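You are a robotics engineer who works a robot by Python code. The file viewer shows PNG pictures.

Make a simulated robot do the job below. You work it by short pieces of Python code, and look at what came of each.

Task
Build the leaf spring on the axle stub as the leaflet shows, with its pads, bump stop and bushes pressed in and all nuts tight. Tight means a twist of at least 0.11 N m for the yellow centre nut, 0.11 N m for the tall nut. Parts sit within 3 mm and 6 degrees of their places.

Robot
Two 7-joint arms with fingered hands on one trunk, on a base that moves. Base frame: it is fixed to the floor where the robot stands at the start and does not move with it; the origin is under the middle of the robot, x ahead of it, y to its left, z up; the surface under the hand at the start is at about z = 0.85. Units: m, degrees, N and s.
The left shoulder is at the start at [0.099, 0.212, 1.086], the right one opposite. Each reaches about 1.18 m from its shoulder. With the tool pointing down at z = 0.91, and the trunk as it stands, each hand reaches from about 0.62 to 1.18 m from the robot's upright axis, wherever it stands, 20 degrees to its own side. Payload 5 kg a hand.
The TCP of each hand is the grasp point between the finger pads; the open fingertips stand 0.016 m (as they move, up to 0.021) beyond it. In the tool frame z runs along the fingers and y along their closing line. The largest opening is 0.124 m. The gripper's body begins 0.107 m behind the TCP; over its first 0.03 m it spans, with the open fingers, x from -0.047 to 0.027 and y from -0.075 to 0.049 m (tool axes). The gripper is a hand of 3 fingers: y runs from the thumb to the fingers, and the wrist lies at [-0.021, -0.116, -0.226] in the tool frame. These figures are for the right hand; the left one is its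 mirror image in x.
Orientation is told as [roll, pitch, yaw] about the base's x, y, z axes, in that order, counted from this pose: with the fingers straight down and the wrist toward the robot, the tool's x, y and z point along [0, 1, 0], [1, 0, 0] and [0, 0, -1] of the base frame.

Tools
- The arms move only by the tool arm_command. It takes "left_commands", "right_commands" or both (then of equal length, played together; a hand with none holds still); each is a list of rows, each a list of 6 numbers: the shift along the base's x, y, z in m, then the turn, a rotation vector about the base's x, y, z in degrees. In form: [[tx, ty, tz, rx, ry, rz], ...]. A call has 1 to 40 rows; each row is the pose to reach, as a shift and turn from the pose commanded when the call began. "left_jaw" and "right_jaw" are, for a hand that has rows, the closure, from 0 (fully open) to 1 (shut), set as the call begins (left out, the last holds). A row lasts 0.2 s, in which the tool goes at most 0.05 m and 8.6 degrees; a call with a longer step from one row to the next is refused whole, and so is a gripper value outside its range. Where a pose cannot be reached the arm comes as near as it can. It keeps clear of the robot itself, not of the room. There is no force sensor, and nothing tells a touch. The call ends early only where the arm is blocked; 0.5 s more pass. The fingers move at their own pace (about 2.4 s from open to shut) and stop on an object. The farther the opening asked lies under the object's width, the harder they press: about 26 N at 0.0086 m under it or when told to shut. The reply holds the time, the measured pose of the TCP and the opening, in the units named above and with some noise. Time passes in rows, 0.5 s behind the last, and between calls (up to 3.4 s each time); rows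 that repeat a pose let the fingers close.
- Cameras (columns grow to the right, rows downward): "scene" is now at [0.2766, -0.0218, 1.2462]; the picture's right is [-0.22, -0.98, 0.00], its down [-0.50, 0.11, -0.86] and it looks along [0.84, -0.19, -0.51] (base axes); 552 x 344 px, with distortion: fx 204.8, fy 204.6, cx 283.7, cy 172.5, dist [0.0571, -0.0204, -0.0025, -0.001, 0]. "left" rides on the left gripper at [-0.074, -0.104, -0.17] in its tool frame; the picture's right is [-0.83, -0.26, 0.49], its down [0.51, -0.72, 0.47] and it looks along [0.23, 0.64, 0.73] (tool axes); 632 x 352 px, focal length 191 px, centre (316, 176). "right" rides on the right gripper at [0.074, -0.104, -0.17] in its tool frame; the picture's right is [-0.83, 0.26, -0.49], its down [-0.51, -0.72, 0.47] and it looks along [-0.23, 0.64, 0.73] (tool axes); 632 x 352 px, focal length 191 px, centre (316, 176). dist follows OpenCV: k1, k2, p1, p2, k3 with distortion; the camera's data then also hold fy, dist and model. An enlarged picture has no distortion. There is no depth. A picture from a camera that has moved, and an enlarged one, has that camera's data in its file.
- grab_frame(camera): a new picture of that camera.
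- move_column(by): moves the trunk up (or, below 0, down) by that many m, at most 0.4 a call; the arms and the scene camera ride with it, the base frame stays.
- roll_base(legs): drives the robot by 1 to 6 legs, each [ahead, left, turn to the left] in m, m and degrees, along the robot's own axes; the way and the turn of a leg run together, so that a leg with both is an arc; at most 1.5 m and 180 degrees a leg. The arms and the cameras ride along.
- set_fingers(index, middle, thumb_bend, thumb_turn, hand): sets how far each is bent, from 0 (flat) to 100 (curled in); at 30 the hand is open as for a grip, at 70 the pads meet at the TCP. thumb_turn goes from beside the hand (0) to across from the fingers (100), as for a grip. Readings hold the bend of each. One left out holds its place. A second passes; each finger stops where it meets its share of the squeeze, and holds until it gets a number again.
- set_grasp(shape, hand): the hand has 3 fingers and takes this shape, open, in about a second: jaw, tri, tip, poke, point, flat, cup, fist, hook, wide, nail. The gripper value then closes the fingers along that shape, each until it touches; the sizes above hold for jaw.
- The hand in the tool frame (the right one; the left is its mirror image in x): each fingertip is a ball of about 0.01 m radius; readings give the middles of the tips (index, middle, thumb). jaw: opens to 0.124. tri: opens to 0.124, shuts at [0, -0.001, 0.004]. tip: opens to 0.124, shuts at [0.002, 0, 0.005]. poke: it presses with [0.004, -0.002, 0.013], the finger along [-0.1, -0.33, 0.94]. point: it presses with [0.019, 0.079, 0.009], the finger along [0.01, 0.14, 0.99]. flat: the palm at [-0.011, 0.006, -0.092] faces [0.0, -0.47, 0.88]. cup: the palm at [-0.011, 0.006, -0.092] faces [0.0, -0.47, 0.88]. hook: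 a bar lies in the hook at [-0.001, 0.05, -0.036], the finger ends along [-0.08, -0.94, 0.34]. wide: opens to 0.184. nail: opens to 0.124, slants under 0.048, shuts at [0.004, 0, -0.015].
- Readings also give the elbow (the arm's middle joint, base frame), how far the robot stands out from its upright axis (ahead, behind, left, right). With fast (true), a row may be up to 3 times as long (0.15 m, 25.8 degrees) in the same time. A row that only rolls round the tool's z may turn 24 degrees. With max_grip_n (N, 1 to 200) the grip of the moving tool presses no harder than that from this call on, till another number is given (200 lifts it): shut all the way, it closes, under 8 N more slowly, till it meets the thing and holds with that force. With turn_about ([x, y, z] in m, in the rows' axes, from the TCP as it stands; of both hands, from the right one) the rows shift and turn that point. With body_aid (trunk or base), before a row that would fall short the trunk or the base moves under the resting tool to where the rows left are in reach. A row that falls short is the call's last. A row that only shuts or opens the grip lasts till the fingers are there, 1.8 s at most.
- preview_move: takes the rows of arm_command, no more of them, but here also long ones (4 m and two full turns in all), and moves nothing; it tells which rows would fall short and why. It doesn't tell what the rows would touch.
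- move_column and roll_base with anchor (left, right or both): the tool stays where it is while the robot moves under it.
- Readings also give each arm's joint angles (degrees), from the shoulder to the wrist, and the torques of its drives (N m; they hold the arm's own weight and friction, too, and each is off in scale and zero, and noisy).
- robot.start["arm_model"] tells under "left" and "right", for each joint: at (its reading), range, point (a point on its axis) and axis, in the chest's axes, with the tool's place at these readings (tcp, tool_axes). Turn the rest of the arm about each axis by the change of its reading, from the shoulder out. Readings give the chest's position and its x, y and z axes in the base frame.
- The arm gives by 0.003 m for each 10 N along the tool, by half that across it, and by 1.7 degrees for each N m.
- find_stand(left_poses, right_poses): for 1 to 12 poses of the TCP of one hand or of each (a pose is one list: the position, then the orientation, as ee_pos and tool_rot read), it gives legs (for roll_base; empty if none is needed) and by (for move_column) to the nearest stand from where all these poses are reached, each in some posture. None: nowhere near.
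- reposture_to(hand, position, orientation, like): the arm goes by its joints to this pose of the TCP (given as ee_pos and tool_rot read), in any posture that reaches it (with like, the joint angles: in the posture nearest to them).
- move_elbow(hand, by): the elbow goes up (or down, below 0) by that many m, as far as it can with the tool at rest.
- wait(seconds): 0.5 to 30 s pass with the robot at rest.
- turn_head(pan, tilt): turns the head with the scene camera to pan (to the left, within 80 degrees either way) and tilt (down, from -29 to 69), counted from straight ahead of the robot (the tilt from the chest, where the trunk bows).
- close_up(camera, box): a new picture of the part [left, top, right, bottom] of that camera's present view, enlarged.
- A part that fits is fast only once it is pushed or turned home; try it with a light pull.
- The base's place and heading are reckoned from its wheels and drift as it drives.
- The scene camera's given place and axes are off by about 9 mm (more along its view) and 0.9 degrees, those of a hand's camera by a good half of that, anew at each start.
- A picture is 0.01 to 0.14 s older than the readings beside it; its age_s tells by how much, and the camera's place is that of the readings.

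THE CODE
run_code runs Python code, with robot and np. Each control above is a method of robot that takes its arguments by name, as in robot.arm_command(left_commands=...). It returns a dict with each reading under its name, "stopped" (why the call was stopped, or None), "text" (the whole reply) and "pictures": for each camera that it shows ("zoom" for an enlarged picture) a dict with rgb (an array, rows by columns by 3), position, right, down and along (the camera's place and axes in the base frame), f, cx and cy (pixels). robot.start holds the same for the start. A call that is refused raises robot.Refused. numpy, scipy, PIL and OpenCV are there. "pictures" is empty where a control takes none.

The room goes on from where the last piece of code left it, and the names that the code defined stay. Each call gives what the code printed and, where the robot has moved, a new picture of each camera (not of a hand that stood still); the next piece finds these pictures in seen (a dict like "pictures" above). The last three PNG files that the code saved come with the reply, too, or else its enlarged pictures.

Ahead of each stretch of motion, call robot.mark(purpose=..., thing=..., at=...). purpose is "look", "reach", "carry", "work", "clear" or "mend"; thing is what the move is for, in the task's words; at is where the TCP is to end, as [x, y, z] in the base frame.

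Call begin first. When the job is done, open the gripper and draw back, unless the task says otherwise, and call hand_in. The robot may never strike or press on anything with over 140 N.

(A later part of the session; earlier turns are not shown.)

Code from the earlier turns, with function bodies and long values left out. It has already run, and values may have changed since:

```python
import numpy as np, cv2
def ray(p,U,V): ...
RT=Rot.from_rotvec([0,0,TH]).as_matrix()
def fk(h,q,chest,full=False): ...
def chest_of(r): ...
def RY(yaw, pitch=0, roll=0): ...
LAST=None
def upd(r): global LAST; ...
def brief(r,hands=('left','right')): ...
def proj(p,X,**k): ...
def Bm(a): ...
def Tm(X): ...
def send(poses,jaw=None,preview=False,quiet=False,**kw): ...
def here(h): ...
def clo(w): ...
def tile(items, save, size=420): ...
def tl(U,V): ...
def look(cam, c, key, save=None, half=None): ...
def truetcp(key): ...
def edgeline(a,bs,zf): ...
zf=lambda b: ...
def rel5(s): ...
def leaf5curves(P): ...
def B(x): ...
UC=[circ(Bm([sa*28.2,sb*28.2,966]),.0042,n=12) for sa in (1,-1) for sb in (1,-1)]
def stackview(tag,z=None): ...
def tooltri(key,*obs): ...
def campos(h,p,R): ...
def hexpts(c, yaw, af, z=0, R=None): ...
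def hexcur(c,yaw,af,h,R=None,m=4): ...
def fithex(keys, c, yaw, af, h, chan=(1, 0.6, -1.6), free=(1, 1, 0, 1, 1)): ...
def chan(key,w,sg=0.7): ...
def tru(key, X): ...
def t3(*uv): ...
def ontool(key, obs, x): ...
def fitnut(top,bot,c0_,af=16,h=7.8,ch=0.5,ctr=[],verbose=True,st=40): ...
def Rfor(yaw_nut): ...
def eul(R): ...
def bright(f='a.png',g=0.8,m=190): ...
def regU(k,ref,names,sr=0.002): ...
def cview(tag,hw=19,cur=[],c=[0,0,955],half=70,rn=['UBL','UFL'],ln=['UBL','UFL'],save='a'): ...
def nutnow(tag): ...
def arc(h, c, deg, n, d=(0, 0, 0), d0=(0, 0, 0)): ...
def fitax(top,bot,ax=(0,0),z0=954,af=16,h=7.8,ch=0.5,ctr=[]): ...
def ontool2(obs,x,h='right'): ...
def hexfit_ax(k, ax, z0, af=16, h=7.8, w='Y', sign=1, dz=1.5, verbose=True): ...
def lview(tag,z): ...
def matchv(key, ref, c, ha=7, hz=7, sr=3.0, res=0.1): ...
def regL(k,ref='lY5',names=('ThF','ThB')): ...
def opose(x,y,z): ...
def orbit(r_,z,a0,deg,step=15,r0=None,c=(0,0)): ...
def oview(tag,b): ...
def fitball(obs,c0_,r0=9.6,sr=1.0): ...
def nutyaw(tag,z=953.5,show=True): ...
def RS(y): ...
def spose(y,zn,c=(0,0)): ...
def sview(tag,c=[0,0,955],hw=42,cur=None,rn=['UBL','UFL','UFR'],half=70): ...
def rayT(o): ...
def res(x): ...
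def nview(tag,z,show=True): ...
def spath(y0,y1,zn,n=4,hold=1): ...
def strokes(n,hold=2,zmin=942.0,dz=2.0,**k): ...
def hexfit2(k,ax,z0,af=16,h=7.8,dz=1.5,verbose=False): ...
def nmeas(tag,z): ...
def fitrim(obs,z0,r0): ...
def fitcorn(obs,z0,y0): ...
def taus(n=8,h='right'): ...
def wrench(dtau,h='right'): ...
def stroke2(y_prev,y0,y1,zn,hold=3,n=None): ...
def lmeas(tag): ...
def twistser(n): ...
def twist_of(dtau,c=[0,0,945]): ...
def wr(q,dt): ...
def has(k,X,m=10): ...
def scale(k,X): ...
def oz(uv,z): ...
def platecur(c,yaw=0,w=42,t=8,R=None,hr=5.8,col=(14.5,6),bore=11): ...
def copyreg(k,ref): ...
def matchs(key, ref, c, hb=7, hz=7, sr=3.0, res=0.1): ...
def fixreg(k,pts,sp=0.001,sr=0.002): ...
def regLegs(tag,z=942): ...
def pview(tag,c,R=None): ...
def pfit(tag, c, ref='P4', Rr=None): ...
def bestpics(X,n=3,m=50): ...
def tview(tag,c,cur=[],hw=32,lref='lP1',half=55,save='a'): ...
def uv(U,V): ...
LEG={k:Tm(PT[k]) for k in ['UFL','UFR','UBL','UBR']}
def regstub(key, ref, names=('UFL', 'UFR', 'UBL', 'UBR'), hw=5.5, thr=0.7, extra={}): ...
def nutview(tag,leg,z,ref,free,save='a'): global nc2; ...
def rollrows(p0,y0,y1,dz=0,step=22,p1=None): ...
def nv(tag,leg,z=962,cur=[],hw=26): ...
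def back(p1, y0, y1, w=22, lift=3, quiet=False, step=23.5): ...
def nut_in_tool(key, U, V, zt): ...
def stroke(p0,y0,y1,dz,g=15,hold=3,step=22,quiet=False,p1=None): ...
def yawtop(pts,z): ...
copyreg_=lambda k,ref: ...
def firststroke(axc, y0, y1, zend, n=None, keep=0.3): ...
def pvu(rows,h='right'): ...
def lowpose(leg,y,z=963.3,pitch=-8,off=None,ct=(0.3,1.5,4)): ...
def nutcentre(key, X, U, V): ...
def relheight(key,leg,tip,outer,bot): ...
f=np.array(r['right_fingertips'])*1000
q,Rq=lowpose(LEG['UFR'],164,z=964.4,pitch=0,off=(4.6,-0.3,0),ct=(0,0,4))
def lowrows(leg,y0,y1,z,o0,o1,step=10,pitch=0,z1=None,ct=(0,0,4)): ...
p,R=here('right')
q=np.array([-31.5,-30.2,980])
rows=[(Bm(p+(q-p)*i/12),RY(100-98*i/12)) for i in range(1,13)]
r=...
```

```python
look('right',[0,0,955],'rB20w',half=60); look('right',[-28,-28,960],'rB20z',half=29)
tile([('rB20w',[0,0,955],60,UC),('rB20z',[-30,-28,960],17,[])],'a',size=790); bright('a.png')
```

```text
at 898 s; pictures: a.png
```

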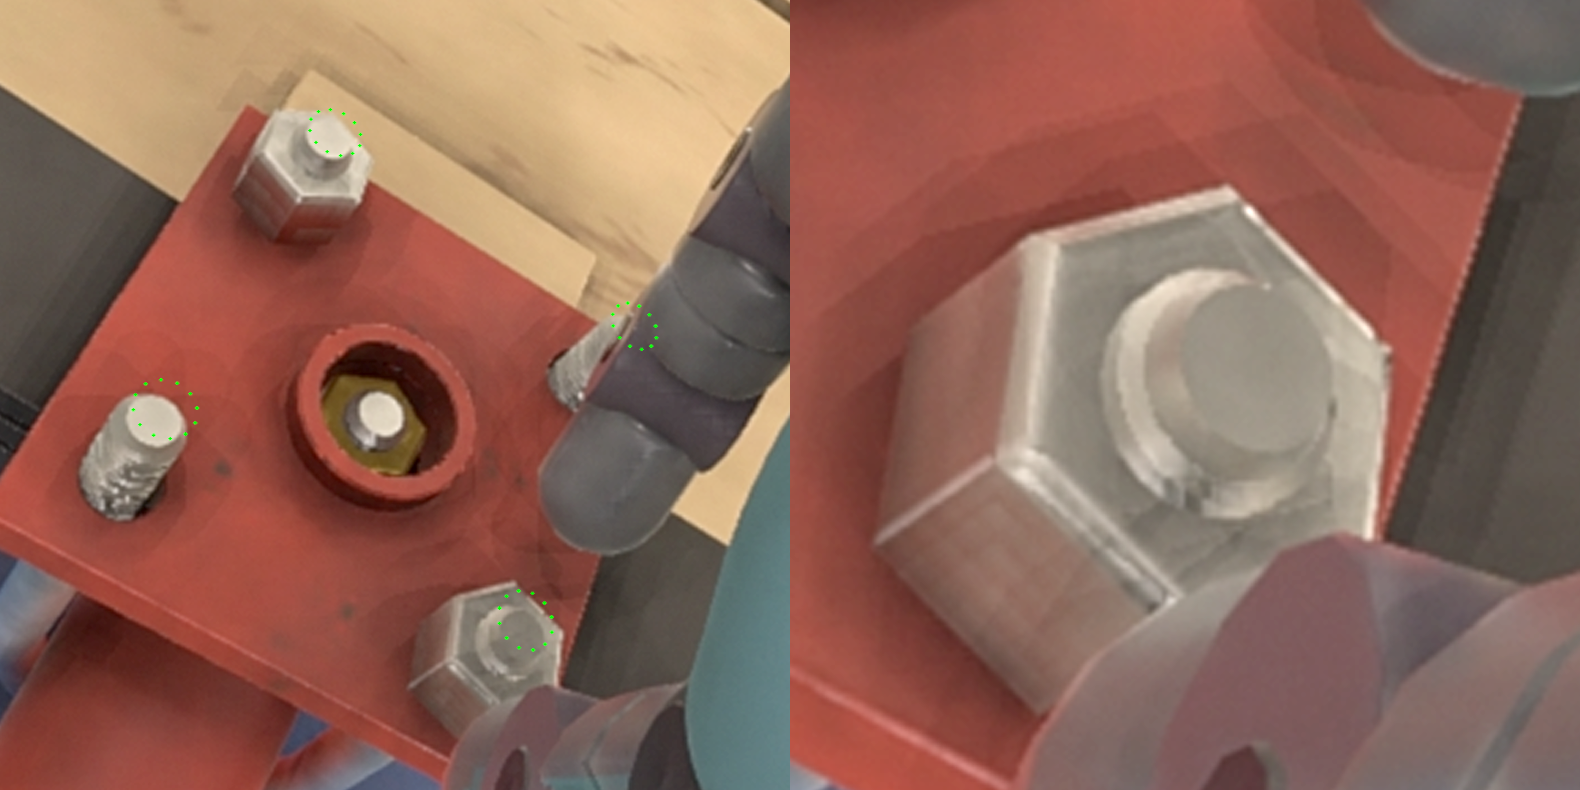

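```python
relheight('rB20z',LEG['UFR'],(1258,368),[(1022,240),(997,458),(1160,608),(1230,185),(1391,350)],[(910,332),(876,544),(1040,713)])
fixreg('rB20w',[(LEG['UFL'],uv(155,419)),(LEG['UBL'],uv(330,134)),(LEG['UFR'],uv(1258,368)*0+np.array(proj('rB20w',Bm((lambda C,d:Tm(C+d*(0.966-C[2])/d[2]))(*ray(*tl(1258,368))))))),([0,0,952.1],uv(381,413))],sp=0.003,sr=0.003)
print(truetcp('rB20w'),here('right')[0],Tm(np.array(LAST['right_ee_pos'])))
```

```text
rB20z shoulder below tip 5.18 yaw 43.0 af 16.84 h 12.37 [ 1.9 -0.1  1.3] rms 2.77 [-2. -3.  5. -1.  1. -0.  4.  9. -2.  2. -2.  0.  0. -1. -1. -0. -2. -3.  0. -0.  0.]
[-28.3709 -30.6507 979.5284] [-31.5 -30.2 980. ] [-32.3569 -30.5881 982.7   ]
at 898 s; pictures: none, as the robot has not moved
```

```python
TIPC=(1.3,0.2,4)
o0=(3.1,-0.45,-0.3)
q,Rq=lowpose(LEG['UFR'],3,z=964.2,pitch=-1.5,off=o0,ct=TIPC); print(q)
p,R=here('right')
r=send({'right':[(Bm([q[0],q[1],z]),Rq) for z in (975,969,q[2]+1,q[2])]},{'right':clo(23)})
robot.mark(purpose='work',thing='tall nut',at=list(Bm([-28,-28.2,964])))
rows=[(Bm(q),Rq)]*3+lowrows(LEG['UFR'],3,-25,964.0,o0,(3.6,-0.45,-0.3),step=7,pitch=-1.5,ct=TIPC)
r=send({'right':rows},{'right':1.0},max_grip_n=200)
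SA=twistser(2); print(SA.round(2)); print(LAST['right_fingertips'])
nv('B21',LEG['UFR'],z=958,cur=hexcur([-28,-28.2,961.1],43,16.6,13),hw=28)
```

```text
[-31.2963 -29.0338 964.5   ]
clock 899.2 stopped None
right T [-31.6 -30.6 965.1] rpy [ 0.1 -1.3  3. ] w 0.0236 tip bend [62.0, 93.0, 62.0, 100.0] 
   tips [[0.0025, 0.0212, 0.0052], [-0.0132, -0.0041, -0.0572], [0.0005, -0.0218, 0.0031]] 
   q [150.4, 37.3, -94.1, 139.8, 72.2, -88.5, 100.1] tau [28.8, -3.4, 12.62, -6.61, -1.35, -0.33, 0.07] elbow [-0.111 -0.497  1.234]
clock 901.7 stopped None
right T [-32.4 -29.6 965. ] rpy [  0.4  -1.4 -25. ] w 0.009 tip bend [70.0, 100.0, 67.0, 100.0] 
   tips [[0.0054, 0.0108, 0.0041], [-0.0123, -0.0017, -0.0709], [-0.005, -0.0119, 0.0017]] 
   q [151.3, 28.1, -95.3, 135.6, 80.2, -103.6, 128.3] tau [29.77, -0.49, 12.3, -4.79, 0.45, -2.29, -0.16] elbow [-0.078 -0.427  1.258]
[[30.06  0.92 11.82 -3.07  1.25 -3.98 -0.49]
 [29.19  0.26 12.22 -3.91  0.26 -2.13 -0.26]]
[[0.0052, 0.0091, 0.0044], [-0.0129, -0.0021, -0.0716], [-0.0069, -0.0112, 0.0019]]
autoreg [('scene', 15)]
at 903 s; pictures: scene, right, a.png
```

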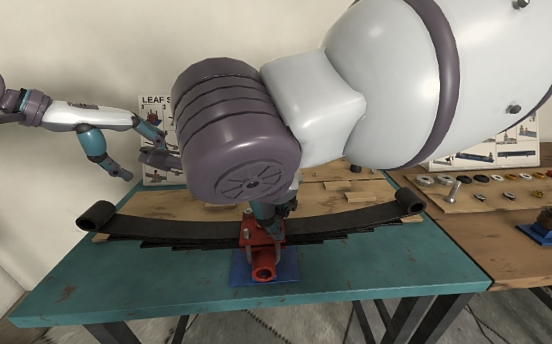

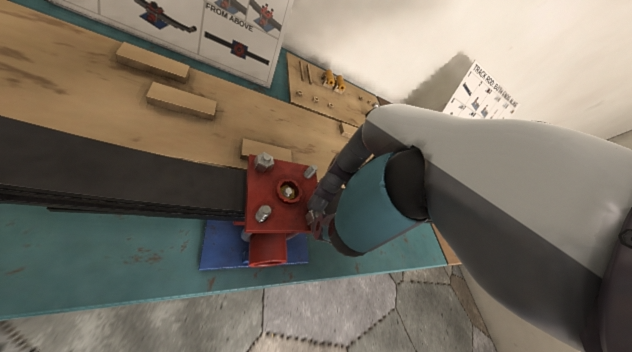

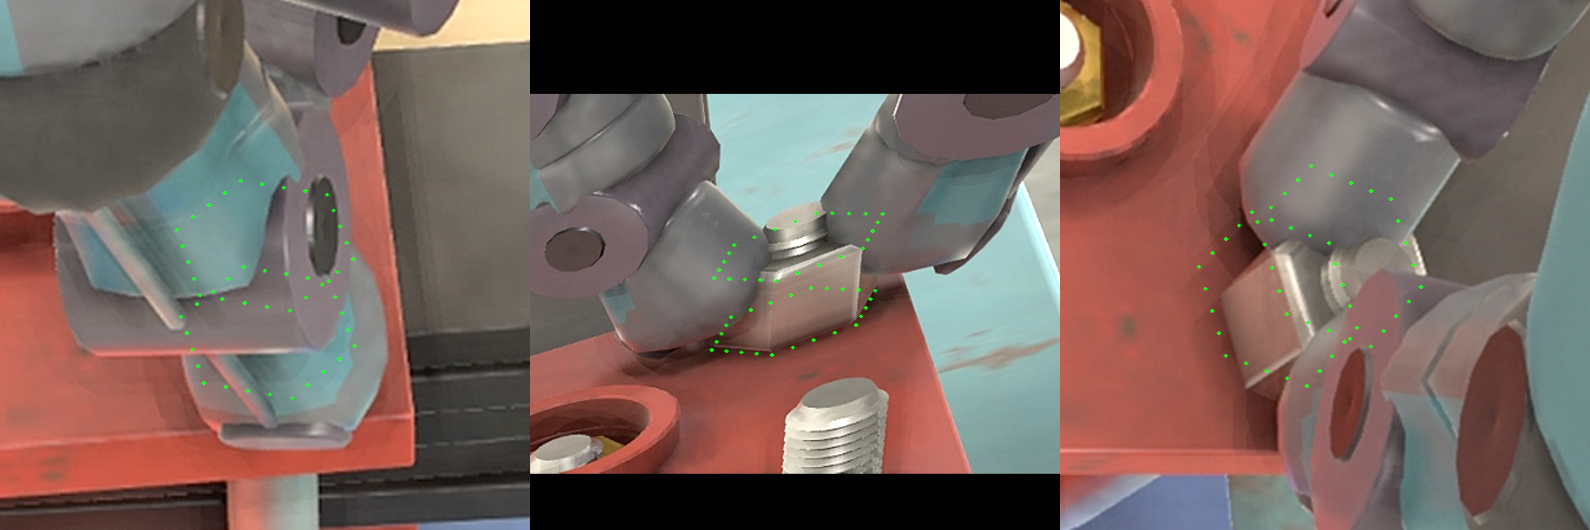

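```python
SA=np.vstack([SA,twistser(3)]); print(SA.round(2)); print(LAST['right_fingertips'])
p,R=here('right')
r=send({'right':[(Bm(p),R),(Bm(p+[0,0,1]),R),(Bm(p+[0,0,2]),R)]},{'right':clo(24)})
SB=twistser(4); print(SB.round(2))
def twist2(dtau,T_=(1,0,4)):
    pp,RR,pts,axs=fk('right',np.array(LAST['right_joint angles']),chest_of(LAST),True)
    r_=pp+RR@(np.array(T_)/1000)-pts[5]; M=np.linalg.solve(axs[4:],np.atleast_2d(dtau)[:,4:].T).T
    return (M@r_/r_[2]).round(2),(np.cross(M,r_)/(r_@r_)@RT).round(1)
print(twist2(SA-SB.mean(0)))
nv('B22',LEG['UFR'],z=958,cur=hexcur([-28,-28.2,961.1],43,16.6,13),hw=28)
```

```text
[[30.06  0.92 11.82 -3.07  1.25 -3.98 -0.49]
 [29.19  0.26 12.22 -3.91  0.26 -2.13 -0.26]
 [30.24  1.01 12.39 -3.27  0.1  -2.22 -0.12]
 [30.7   0.96 12.11 -4.47  0.06 -2.4  -0.21]
 [29.88  0.62 12.15 -4.19  0.03 -2.12 -0.19]]
[[0.0052, 0.0091, 0.0044], [-0.0129, -0.0021, -0.0716], [-0.0069, -0.0112, 0.0019]]
clock 906.2 stopped None
right T [-33.4 -27.9 967.5] rpy [  0.   -1.3 -24.9] w 0.0266 tip bend [61.0, 93.0, 62.0, 100.0] 
   tips [[0.0019, 0.0215, 0.0053], [-0.0127, -0.0045, -0.057], [-0.0001, -0.0227, 0.0026]] 
   q [151.4, 28.0, -95.1, 135.5, 80.6, -103.8, 128.1] tau [29.43, -0.97, 12.21, -6.01, -1.0, -1.01, 0.2] elbow [-0.079 -0.429  1.259]
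[[30.84 -0.74 13.31 -6.67 -1.08 -0.92  0.15]
 [30.14 -0.78 12.72 -6.58 -1.02 -0.84  0.12]
 [30.15 -0.52 12.44 -5.65 -1.07 -0.88  0.2 ]
 [29.48 -0.54 13.43 -5.47 -0.94 -0.99  0.14]]
(array([-0.03,  0.09, -0.05,  0.05,  0.06]), array([[ -5.1, -13.9,  -0.8],
       [ -3.3,  -6. ,  -0.9],
       [ -2.7,  -6.1,  -0.6],
       [ -2.4,  -6.7,  -0.4],
       [ -2.5,  -5.7,  -0.6]]))
autoreg [('scene', 11)]
at 908 s; pictures: scene, right, a.png
```

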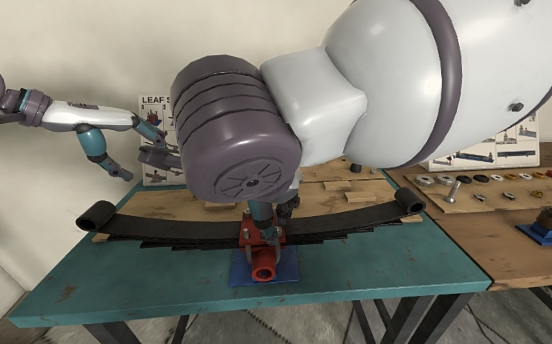

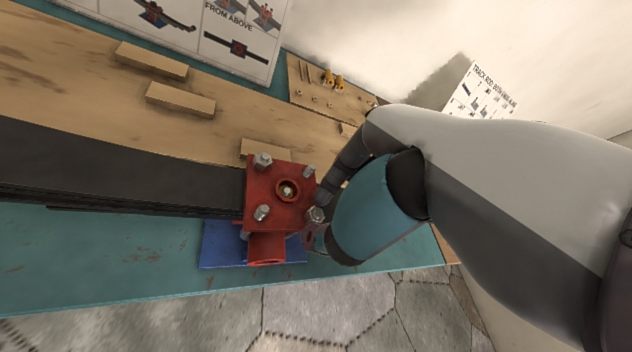

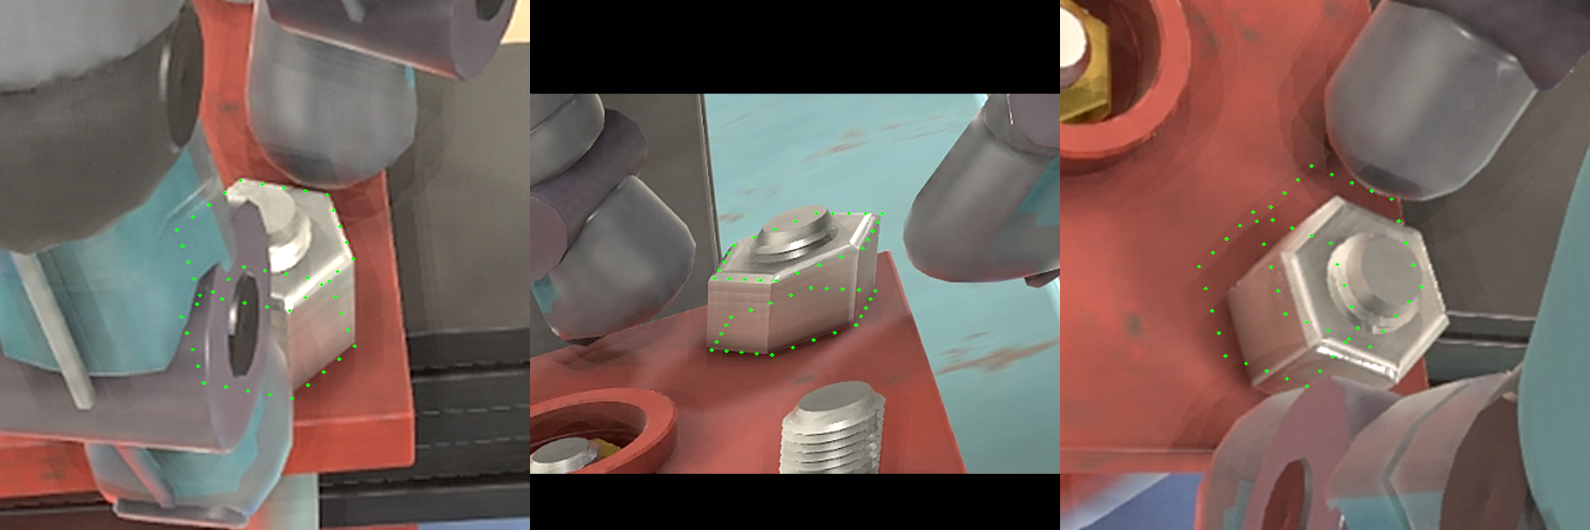

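```python
c=np.array([-28,-28.2,958])
tile([('lB21',c,30,hexcur([-28,-28.2,961.1],43,16.6,13)),('rB21',c+[-3,1,0],24,[])],'a',size=790); bright('a.png')
```

```text
at 908 s; pictures: a.png
```

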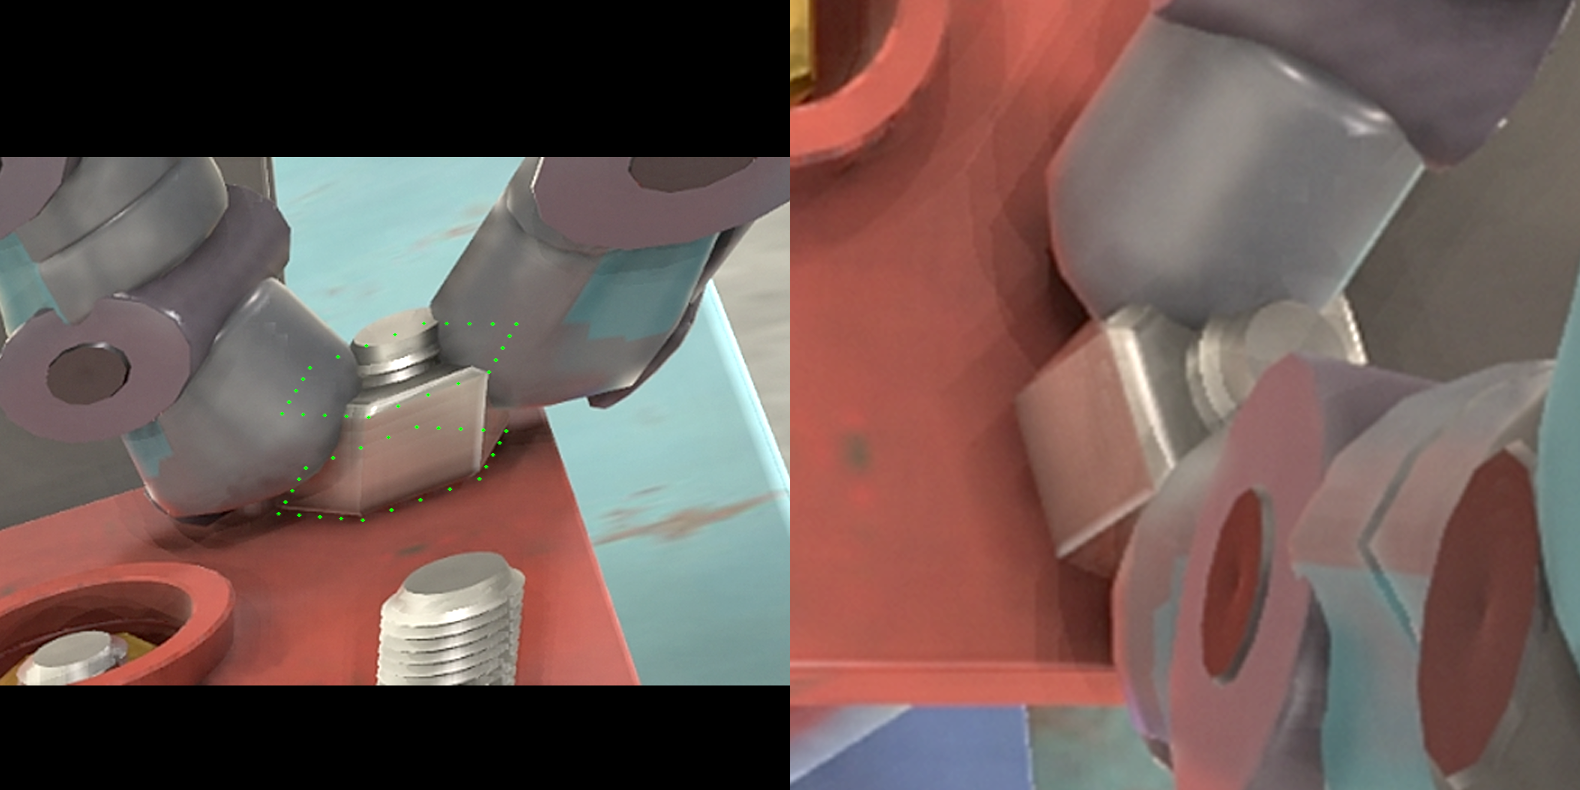

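```python
q,Rq=lowpose(LEG['UFR'],4,z=964.0,pitch=-1.5,off=o0,ct=TIPC)
p,R=here('right')
r=send({'right':[(Bm(p),RY(-15,-1.5)),(Bm((p+q)/2+[0,0,0.5]),RY(-4,-1.5)),(Bm(q),Rq)]},fast=True,quiet=True)
rows=[(Bm(q),Rq)]*3+lowrows(LEG['UFR'],4,-31,963.8,o0,(3.8,-0.45,-0.3),step=7,pitch=-1.5,ct=TIPC)
r=send({'right':rows},{'right':1.0},max_grip_n=12)
SA=np.vstack([r['right_joint torques'],twistser(3)]); print(SA.round(2)); print(LAST['right_fingertips'])
nv('B23',LEG['UFR'],z=958,cur=hexcur([-28,-28.2,961.1],43,16.6,13),hw=28)
```

```text
clock 912.3 stopped None
right T [-32.6 -31.7 964.9] rpy [  0.3  -1.5 -31.1] w 0.0081 tip bend [68.0, 100.0, 68.0, 100.0] 
   tips [[0.0028, 0.0121, 0.005], [-0.0131, -0.0029, -0.0703], [-0.0036, -0.0125, 0.0024]] 
   q [151.0, 26.6, -95.2, 134.5, 82.6, -106.7, 134.0] tau [30.01, -0.91, 13.44, -5.61, -1.17, -0.48, 0.09] elbow [-0.074 -0.419  1.257]
[[30.01 -0.91 13.44 -5.61 -1.17 -0.48  0.09]
 [29.87 -2.05 13.91 -6.59 -1.33 -0.26  0.29]
 [29.89 -1.89 13.67 -7.47 -1.57 -0.18  0.32]
 [31.38 -2.39 14.35 -6.99 -1.7   0.74  0.23]]
[[0.0038, 0.0114, 0.005], [-0.0131, -0.0029, -0.0703], [-0.0053, -0.0104, 0.0017]]
autoreg [('scene', 11)]
at 914 s; pictures: scene, right, a.png
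```

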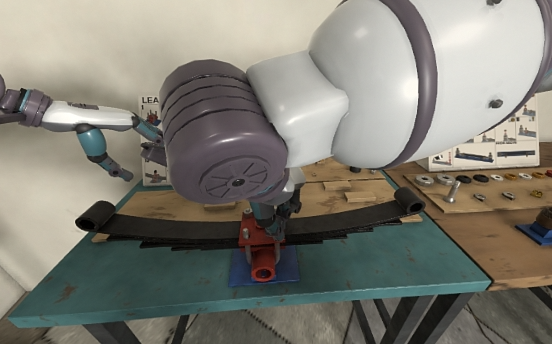

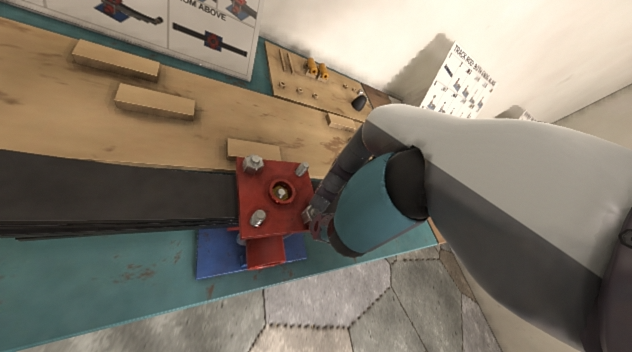

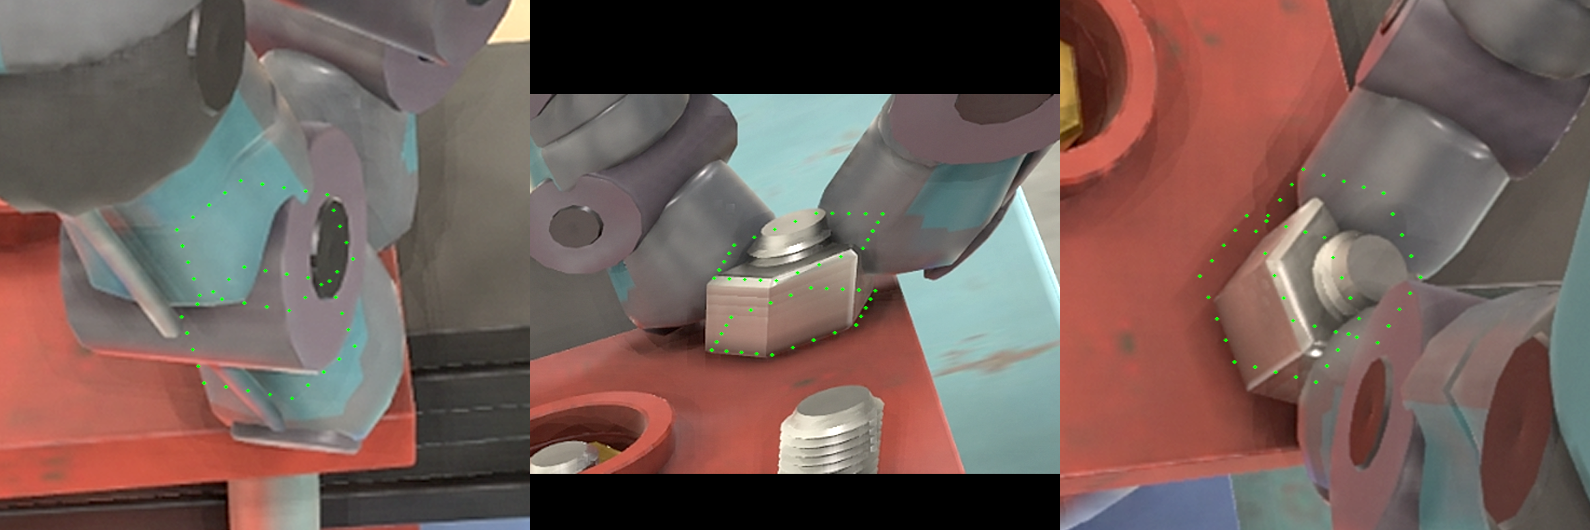

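```python
robot.mark(purpose='mend',thing='tall nut',at=list(Bm([-28,-28.2,968])))
p,R=here('right')
rows=[(Bm(p),R),(Bm(p+[0,0,2]),R),(Bm(p+[0,0,8]),RY(-28)),(Bm(p+[0,0,17]),RY(-20)),(Bm(p+[0,0,26]),RY(-12))]
r=send({'right':rows},{'right':clo(30)},max_grip_n=200,quiet=True)
r=upd(robot.set_grasp(shape='tri',hand='right'))
p,R=here('right'); q=np.array([-32.6,-27.9,980])
rows=[(Bm(p+(q-p)*i/11),RY(-12+184*i/11)) for i in range(1,12)]
if pvu(rows): r=send({'right':rows},{'right':clo(22)},fast=True)
look('right',[0,0,955],'rB24w',half=60); regstub('rB24w','rB17w',('UBL','UBR'),thr=0.6)
nv('B24',LEG['UFR'],z=962,cur=hexcur([-28,-28.2,961.1],42.5,16.6,13),hw=36)
```

```text
11 every row is in reach
clock 920.3 stopped None
right T [-34.4 -26.9 980.7] rpy [ -0.1  -0.1 172. ] w 0.023 tri bend [63.0, 63.0, 62.0, 100.0] 
   tips [[0.0119, 0.0202, 0.0048], [-0.0123, 0.0211, 0.0052], [0.0005, -0.0231, 0.0032]] 
   q [126.7, 28.0, -73.7, 105.9, 133.0, -104.8, -83.6] tau [37.36, 0.29, 15.06, -1.87, 1.06, -0.26, 0.09] elbow [-0.039 -0.43   1.085]
regstub 1 res [0.0] true TCP [-28.6 -28.8 981.3] cmd [-32.6 -27.9 980. ]
autoreg [('scene', 44)]
at 920 s; pictures: scene, right, a.png
```

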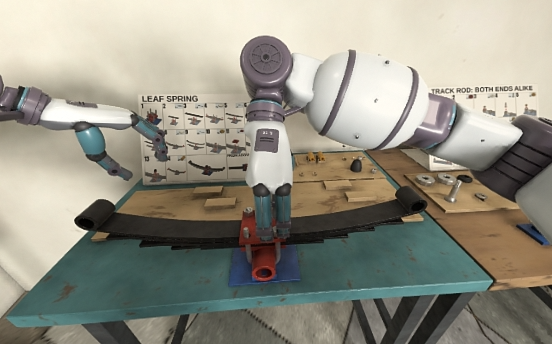

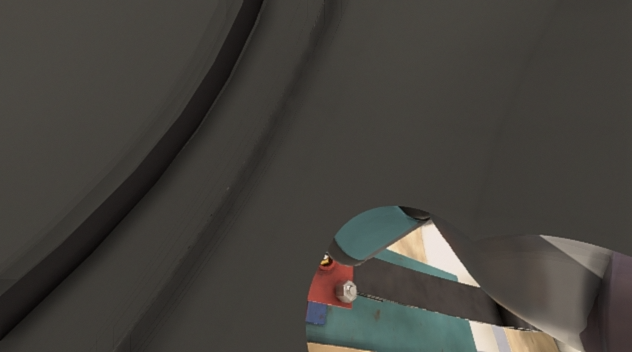

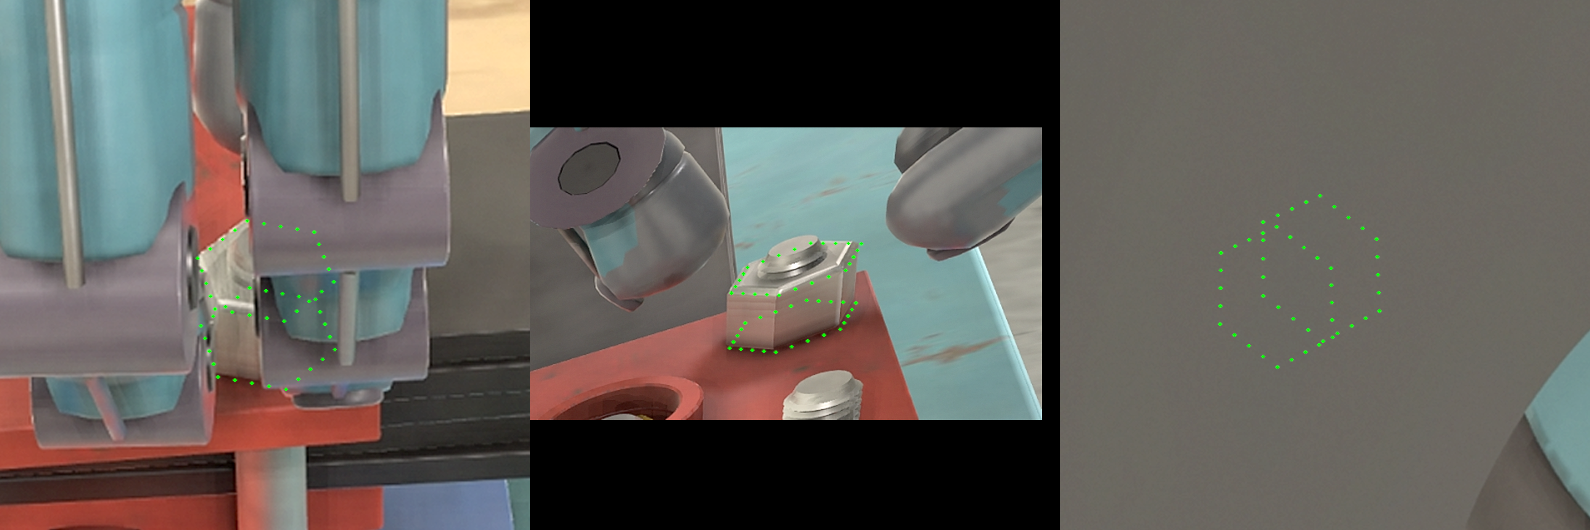

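```python
o0=(4.5,-0.4,0)
q,Rq=lowpose(LEG['UFR'],183,z=964.4,pitch=0,off=o0,ct=(0,0,4)); print(q)
r=send({'right':[(Bm(q+[0,0,10]),RY(178)),(Bm(q+[0,0,4]),Rq),(Bm(q+[0,0,1]),Rq),(Bm(q),Rq)]},{'right':clo(18)},max_grip_n=200)
robot.mark(purpose='work',thing='tall nut',at=list(Bm([-28,-28.2,964])))
r=upd(robot.set_fingers(index=70,middle=70,thumb_bend=68,hand='right')); brief(r,['right'])
nv('B25',LEG['UFR'],z=958,cur=hexcur([-28,-28.2,961.1],42.5,16.6,13),hw=28)
```

```text
[-32.4602 -27.7697 964.4   ]
clock 921.6 stopped None
right T [-31.4 -28.  966.4] rpy [  -0.2    0.  -176.9] w 0.0178 tri bend [67.0, 67.0, 64.0, 100.0] 
   tips [[0.0114, 0.0155, 0.0034], [-0.012, 0.0141, 0.003], [0.0002, -0.0175, 0.0027]] 
   q [128.6, 26.4, -77.8, 105.4, 133.1, -108.0, -93.9] tau [36.93, -1.43, 14.73, -0.66, 1.95, -0.68, 0.2] elbow [-0.035 -0.419  1.098]
clock 922.9 stopped None
right T [-31.9 -29.7 966.8] rpy [   0.1    0.1 -177. ] w 0.009 fingers bend [70.0, 70.0, 68.0, 100.0] 
   tips [[0.0096, 0.0083, 0.0035], [-0.0155, 0.0101, 0.005], [0.0, -0.014, 0.0043]] 
   q [128.7, 26.5, -77.8, 105.4, 133.0, -108.2, -93.7] tau [33.48, -3.95, 13.21, 0.95, 1.94, 0.69, -0.08] elbow [-0.035 -0.419  1.098]
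autoreg [('scene', 34)]
at 923 s; pictures: scene, right, a.png
```

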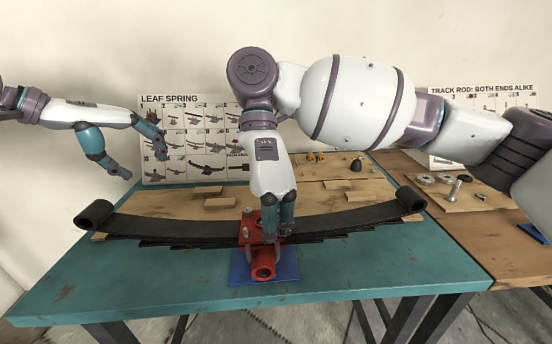

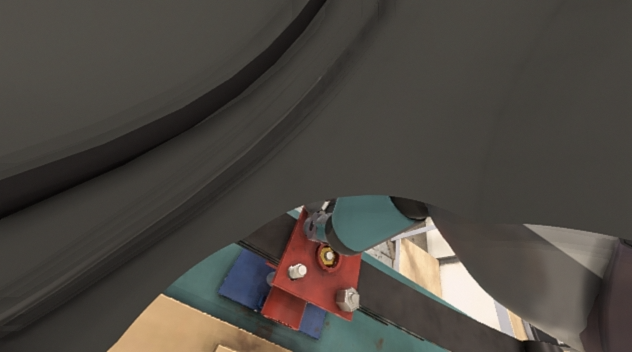

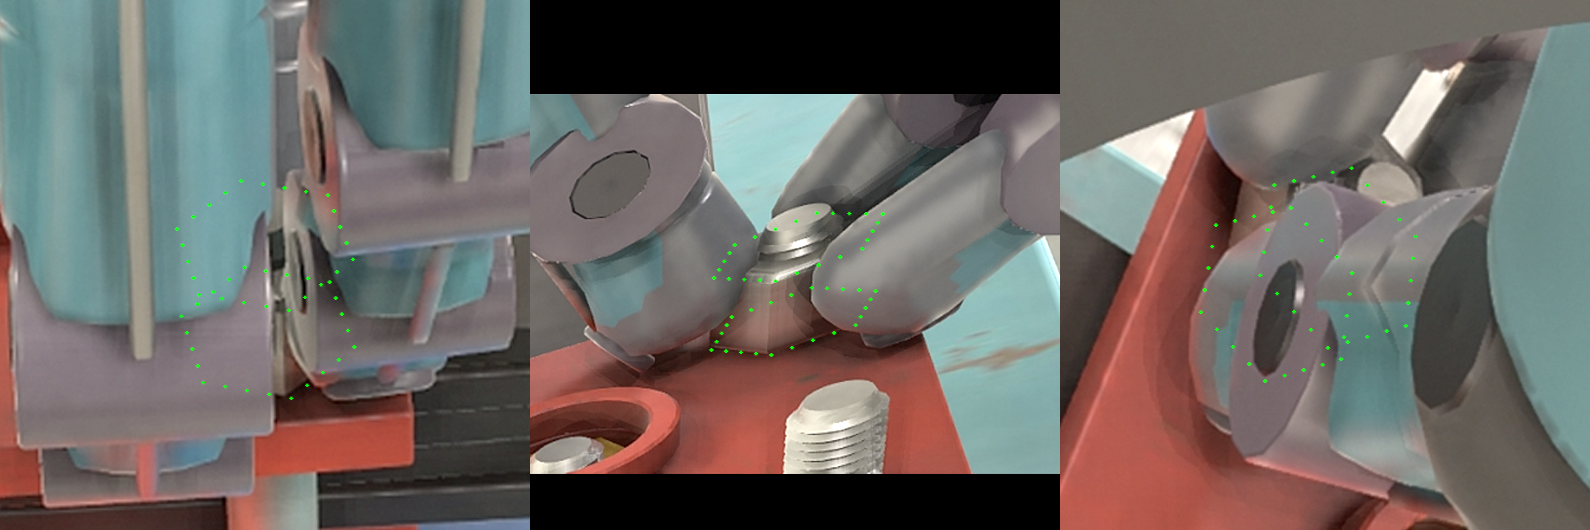

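```python
CT=(-2.0,0.5,4)
r=send({'right':lowrows(LEG['UFR'],183,148,964.0,o0,(4.2,-0.4,0),step=7,ct=CT)})
SA=np.vstack([r['right_joint torques'],twistser(2)]); print(SA.round(2)); print(LAST['right_fingertips'])
nv('B26',LEG['UFR'],z=958,cur=hexcur([-28,-28.2,961.1],42.5,16.6,13),hw=28)
```

```text
clock 924.4 stopped None
right T [-33.4 -29.3 966.7] rpy [  0.    0.2 148.1] w 0.0103 fingers bend [70.0, 70.0, 69.0, 100.0] 
   tips [[0.0085, 0.0097, 0.0053], [-0.0155, 0.0101, 0.005], [0.0014, -0.014, 0.0049]] 
   q [129.7, 35.1, -79.3, 110.1, 131.7, -88.6, -69.7] tau [34.67, -1.79, 14.87, -1.88, 1.32, 0.65, 0.13] elbow [-0.068 -0.482  1.107]
[[34.67 -1.79 14.87 -1.88  1.32  0.65  0.13]
 [34.66 -1.12 13.86 -0.37  1.24  0.43 -0.04]
 [34.57 -2.44 14.79 -1.14  1.72  0.52  0.01]]
[[0.007, 0.0101, 0.004], [-0.0155, 0.0101, 0.005], [0.0003, -0.0142, 0.0042]]
autoreg [('scene', 43)]
at 926 s; pictures: scene, right, a.png
```

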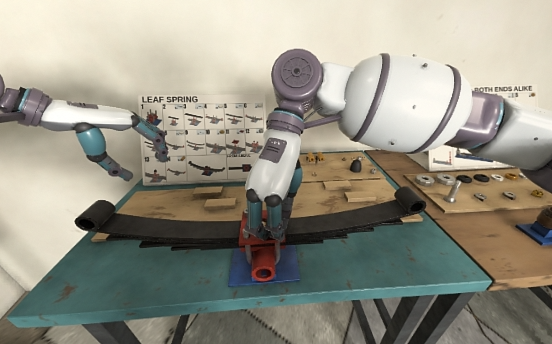

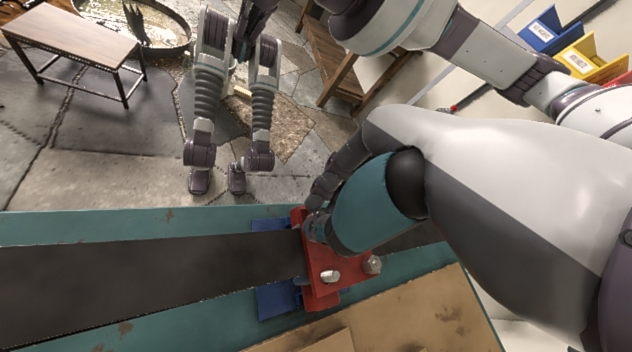

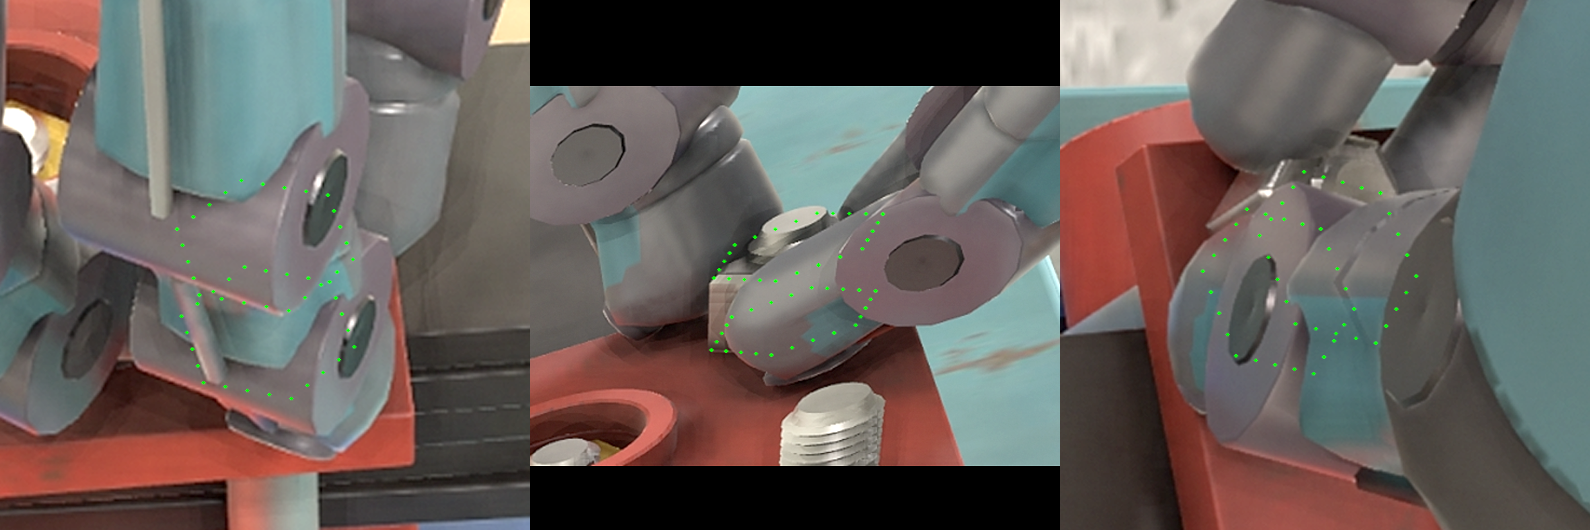

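```python
r=send({'right':lowrows(LEG['UFR'],148,118,963.8,(4.2,-0.4,0),(3.6,-0.4,0),step=7.5,ct=CT)})
SA=np.vstack([r['right_joint torques'],twistser(2)]); print(SA.round(2)); print(LAST['right_fingertips'])
nv('B27',LEG['UFR'],z=958,cur=hexcur([-28,-28.2,961.1],42.5,16.6,13),hw=28)
```

```text
clock 927.1 stopped None
right T [-35.4 -30.  965.3] rpy [  0.1   0.2 117.9] w 0.0105 fingers bend [70.0, 69.0, 65.0, 100.0] 
   tips [[0.0095, 0.0094, 0.0044], [-0.0155, 0.0101, 0.005], [0.002, -0.0151, 0.002]] 
   q [132.4, 42.6, -81.6, 117.6, 124.8, -71.8, -44.7] tau [31.31, -2.74, 16.21, -3.42, 0.7, 1.25, 0.04] elbow [-0.106 -0.533  1.117]
[[31.31 -2.74 16.21 -3.42  0.7   1.25  0.04]
 [30.47 -4.77 13.86 -4.46  0.12  1.84 -0.16]
 [31.55 -1.58 13.09 -4.81  0.14  0.98 -0.13]]
[[0.0092, 0.0097, 0.0044], [-0.0159, 0.0114, 0.005], [-0.0004, -0.0159, 0.0016]]
autoreg [('scene', 40)]
at 928 s; pictures: scene, right, a.png
```

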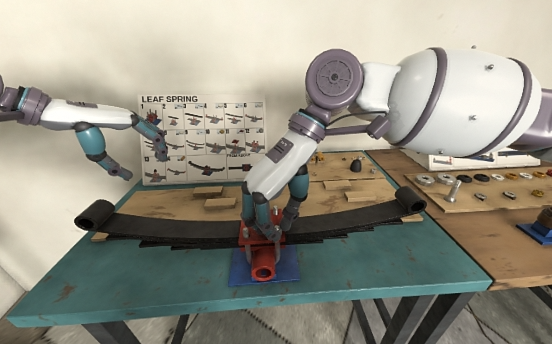

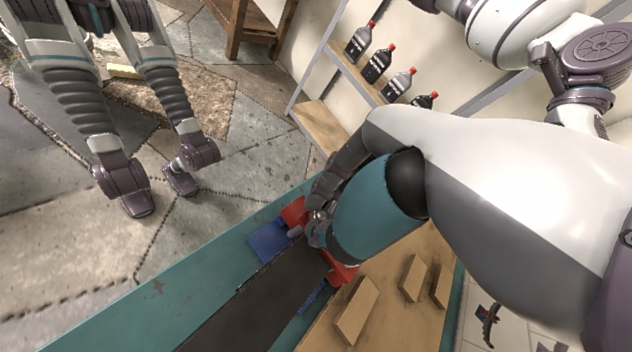

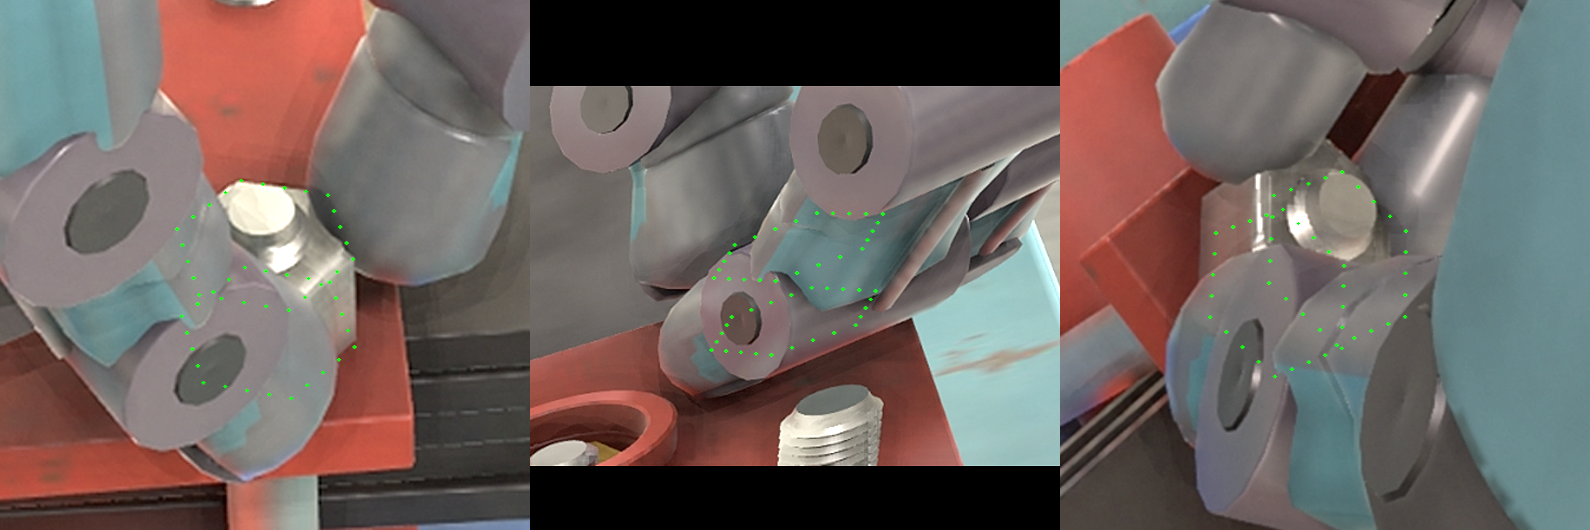

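```python
robot.mark(purpose='work',thing='tall nut',at=list(Bm([-28,-28.2,964])))
r=upd(robot.set_fingers(index=61,middle=62,thumb_bend=61,hand='right')); brief(r,['right'])
CT=(-7.7,0.3,4); o0=(4.0,-0.4,0)
q,Rq=lowpose(LEG['UFR'],145,z=964.2,pitch=0,off=o0,ct=CT); print(q)
p,R=here('right')
r=send({'right':[(Bm(p+(q-p)*i/4+[0,0,(1,1.5,1,0)[i-1]]),RY(118+27*i/4)) for i in range(1,5)]},max_grip_n=20)
SB=twistser(2); print(SB.round(2))
nv('B28',LEG['UFR'],z=958,cur=hexcur([-28,-28.2,961.1],42.5,16.6,13),hw=34)
```

```text
clock 929.2 stopped None
right T [-33.9 -28.  965.8] rpy [  0.    0.  118.1] w 0.0337 fingers bend [61.0, 62.0, 60.0, 100.0] 
   tips [[0.0093, 0.0226, 0.0044], [-0.0162, 0.0219, 0.0044], [0.0005, -0.0252, 0.0031]] 
   q [132.3, 42.6, -81.5, 117.5, 124.8, -71.7, -44.9] tau [31.69, -1.31, 15.86, -3.41, 0.77, 0.36, 0.03] elbow [-0.105 -0.533  1.117]
[-36.1309 -34.2492 964.2   ]
clock 930.5 stopped None
right T [-36.6 -33.9 965.2] rpy [ -0.1   0.2 144.8] w 0.034 fingers bend [61.0, 62.0, 60.0, 100.0] 
   tips [[0.0093, 0.0226, 0.0044], [-0.0162, 0.0219, 0.0044], [0.0005, -0.0252, 0.0031]] 
   q [129.5, 36.7, -78.6, 111.7, 131.2, -87.1, -67.0] tau [35.21, -0.17, 14.5, -2.19, 0.92, 0.04, 0.09] elbow [-0.076 -0.493  1.1  ]
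[[34.58 -0.5  14.02 -3.06  0.89  0.13  0.13]
 [34.43  0.52 15.21 -1.31  0.99  0.21  0.05]]
autoreg [('scene', 37)]
at 932 s; pictures: scene, right, a.png
```

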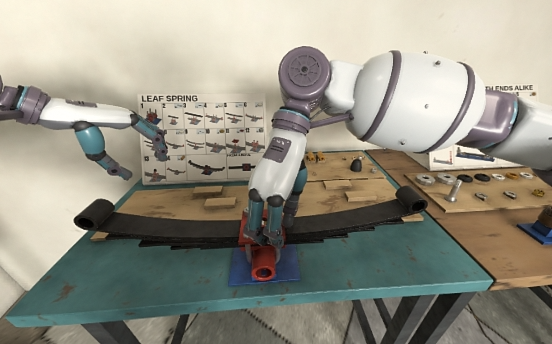

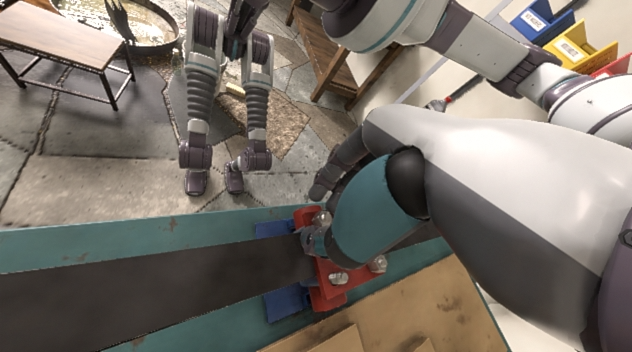

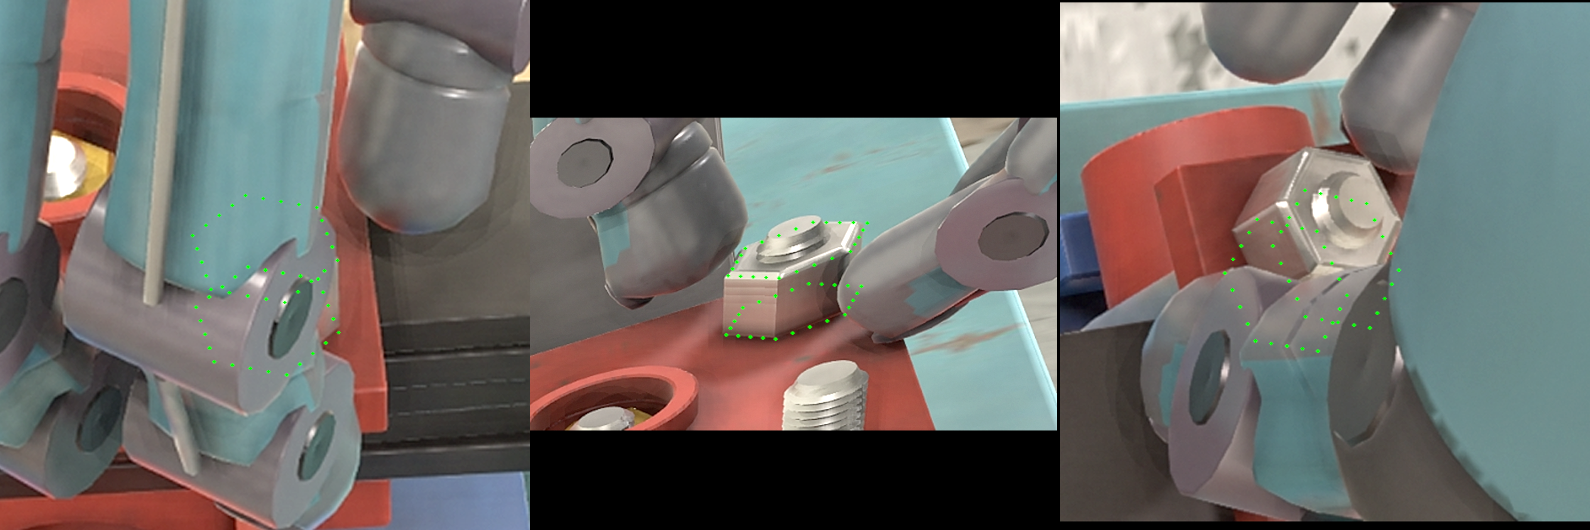

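```python
print(nut_in_tool('rB28',1360,203,-1.5))
r=upd(robot.set_fingers(middle=71,thumb_bend=70,hand='right')); brief(r,['right'])
SA=np.vstack([r['right_joint torques'],twistser(2)]); print(SA.round(2)); print(LAST['right_fingertips'],LAST['right_bend'])
print(twist2(SA-SB.mean(0),(-7.7,0,4)))
nv('B29',LEG['UFR'],z=958,cur=hexcur([-28,-28.2,961.1],42.5,16.6,13),hw=28)
```

```text
[-8.9  1.5 -1.5]
clock 933.4 stopped None
right T [-37.1 -33.5 966.4] rpy [  0.    0.1 145.1] w 0.0173 fingers bend [61.0, 70.0, 71.0, 100.0] 
   tips [[0.0093, 0.0226, 0.0044], [-0.0155, 0.0103, 0.0036], [0.0035, -0.0091, 0.0023]] 
   q [130.2, 36.6, -79.3, 111.6, 131.7, -87.0, -67.5] tau [35.18, 0.25, 16.77, -3.44, 0.42, 0.05, 0.12] elbow [-0.074 -0.492  1.103]
[[35.18  0.25 16.77 -3.44  0.42  0.05  0.12]
 [35.59  1.25 16.39 -3.99  0.62  0.24  0.02]
 [35.08  0.94 16.07 -3.94  0.5   0.21 -0.04]]
[[0.0093, 0.0226, 0.0044], [-0.0155, 0.0103, 0.0036], [0.0043, -0.0069, 0.0016]] [61.0, 70.0, 73.0, 100.0]
(array([-0.08,  0.02,  0.08]), array([[ 1.7, -0.8, -0.9],
       [ 1.2,  0.1, -0.5],
       [ 1.6, -0.1, -0.7]]))
autoreg [('scene', 36)]
at 934 s; pictures: scene, right, a.png
```

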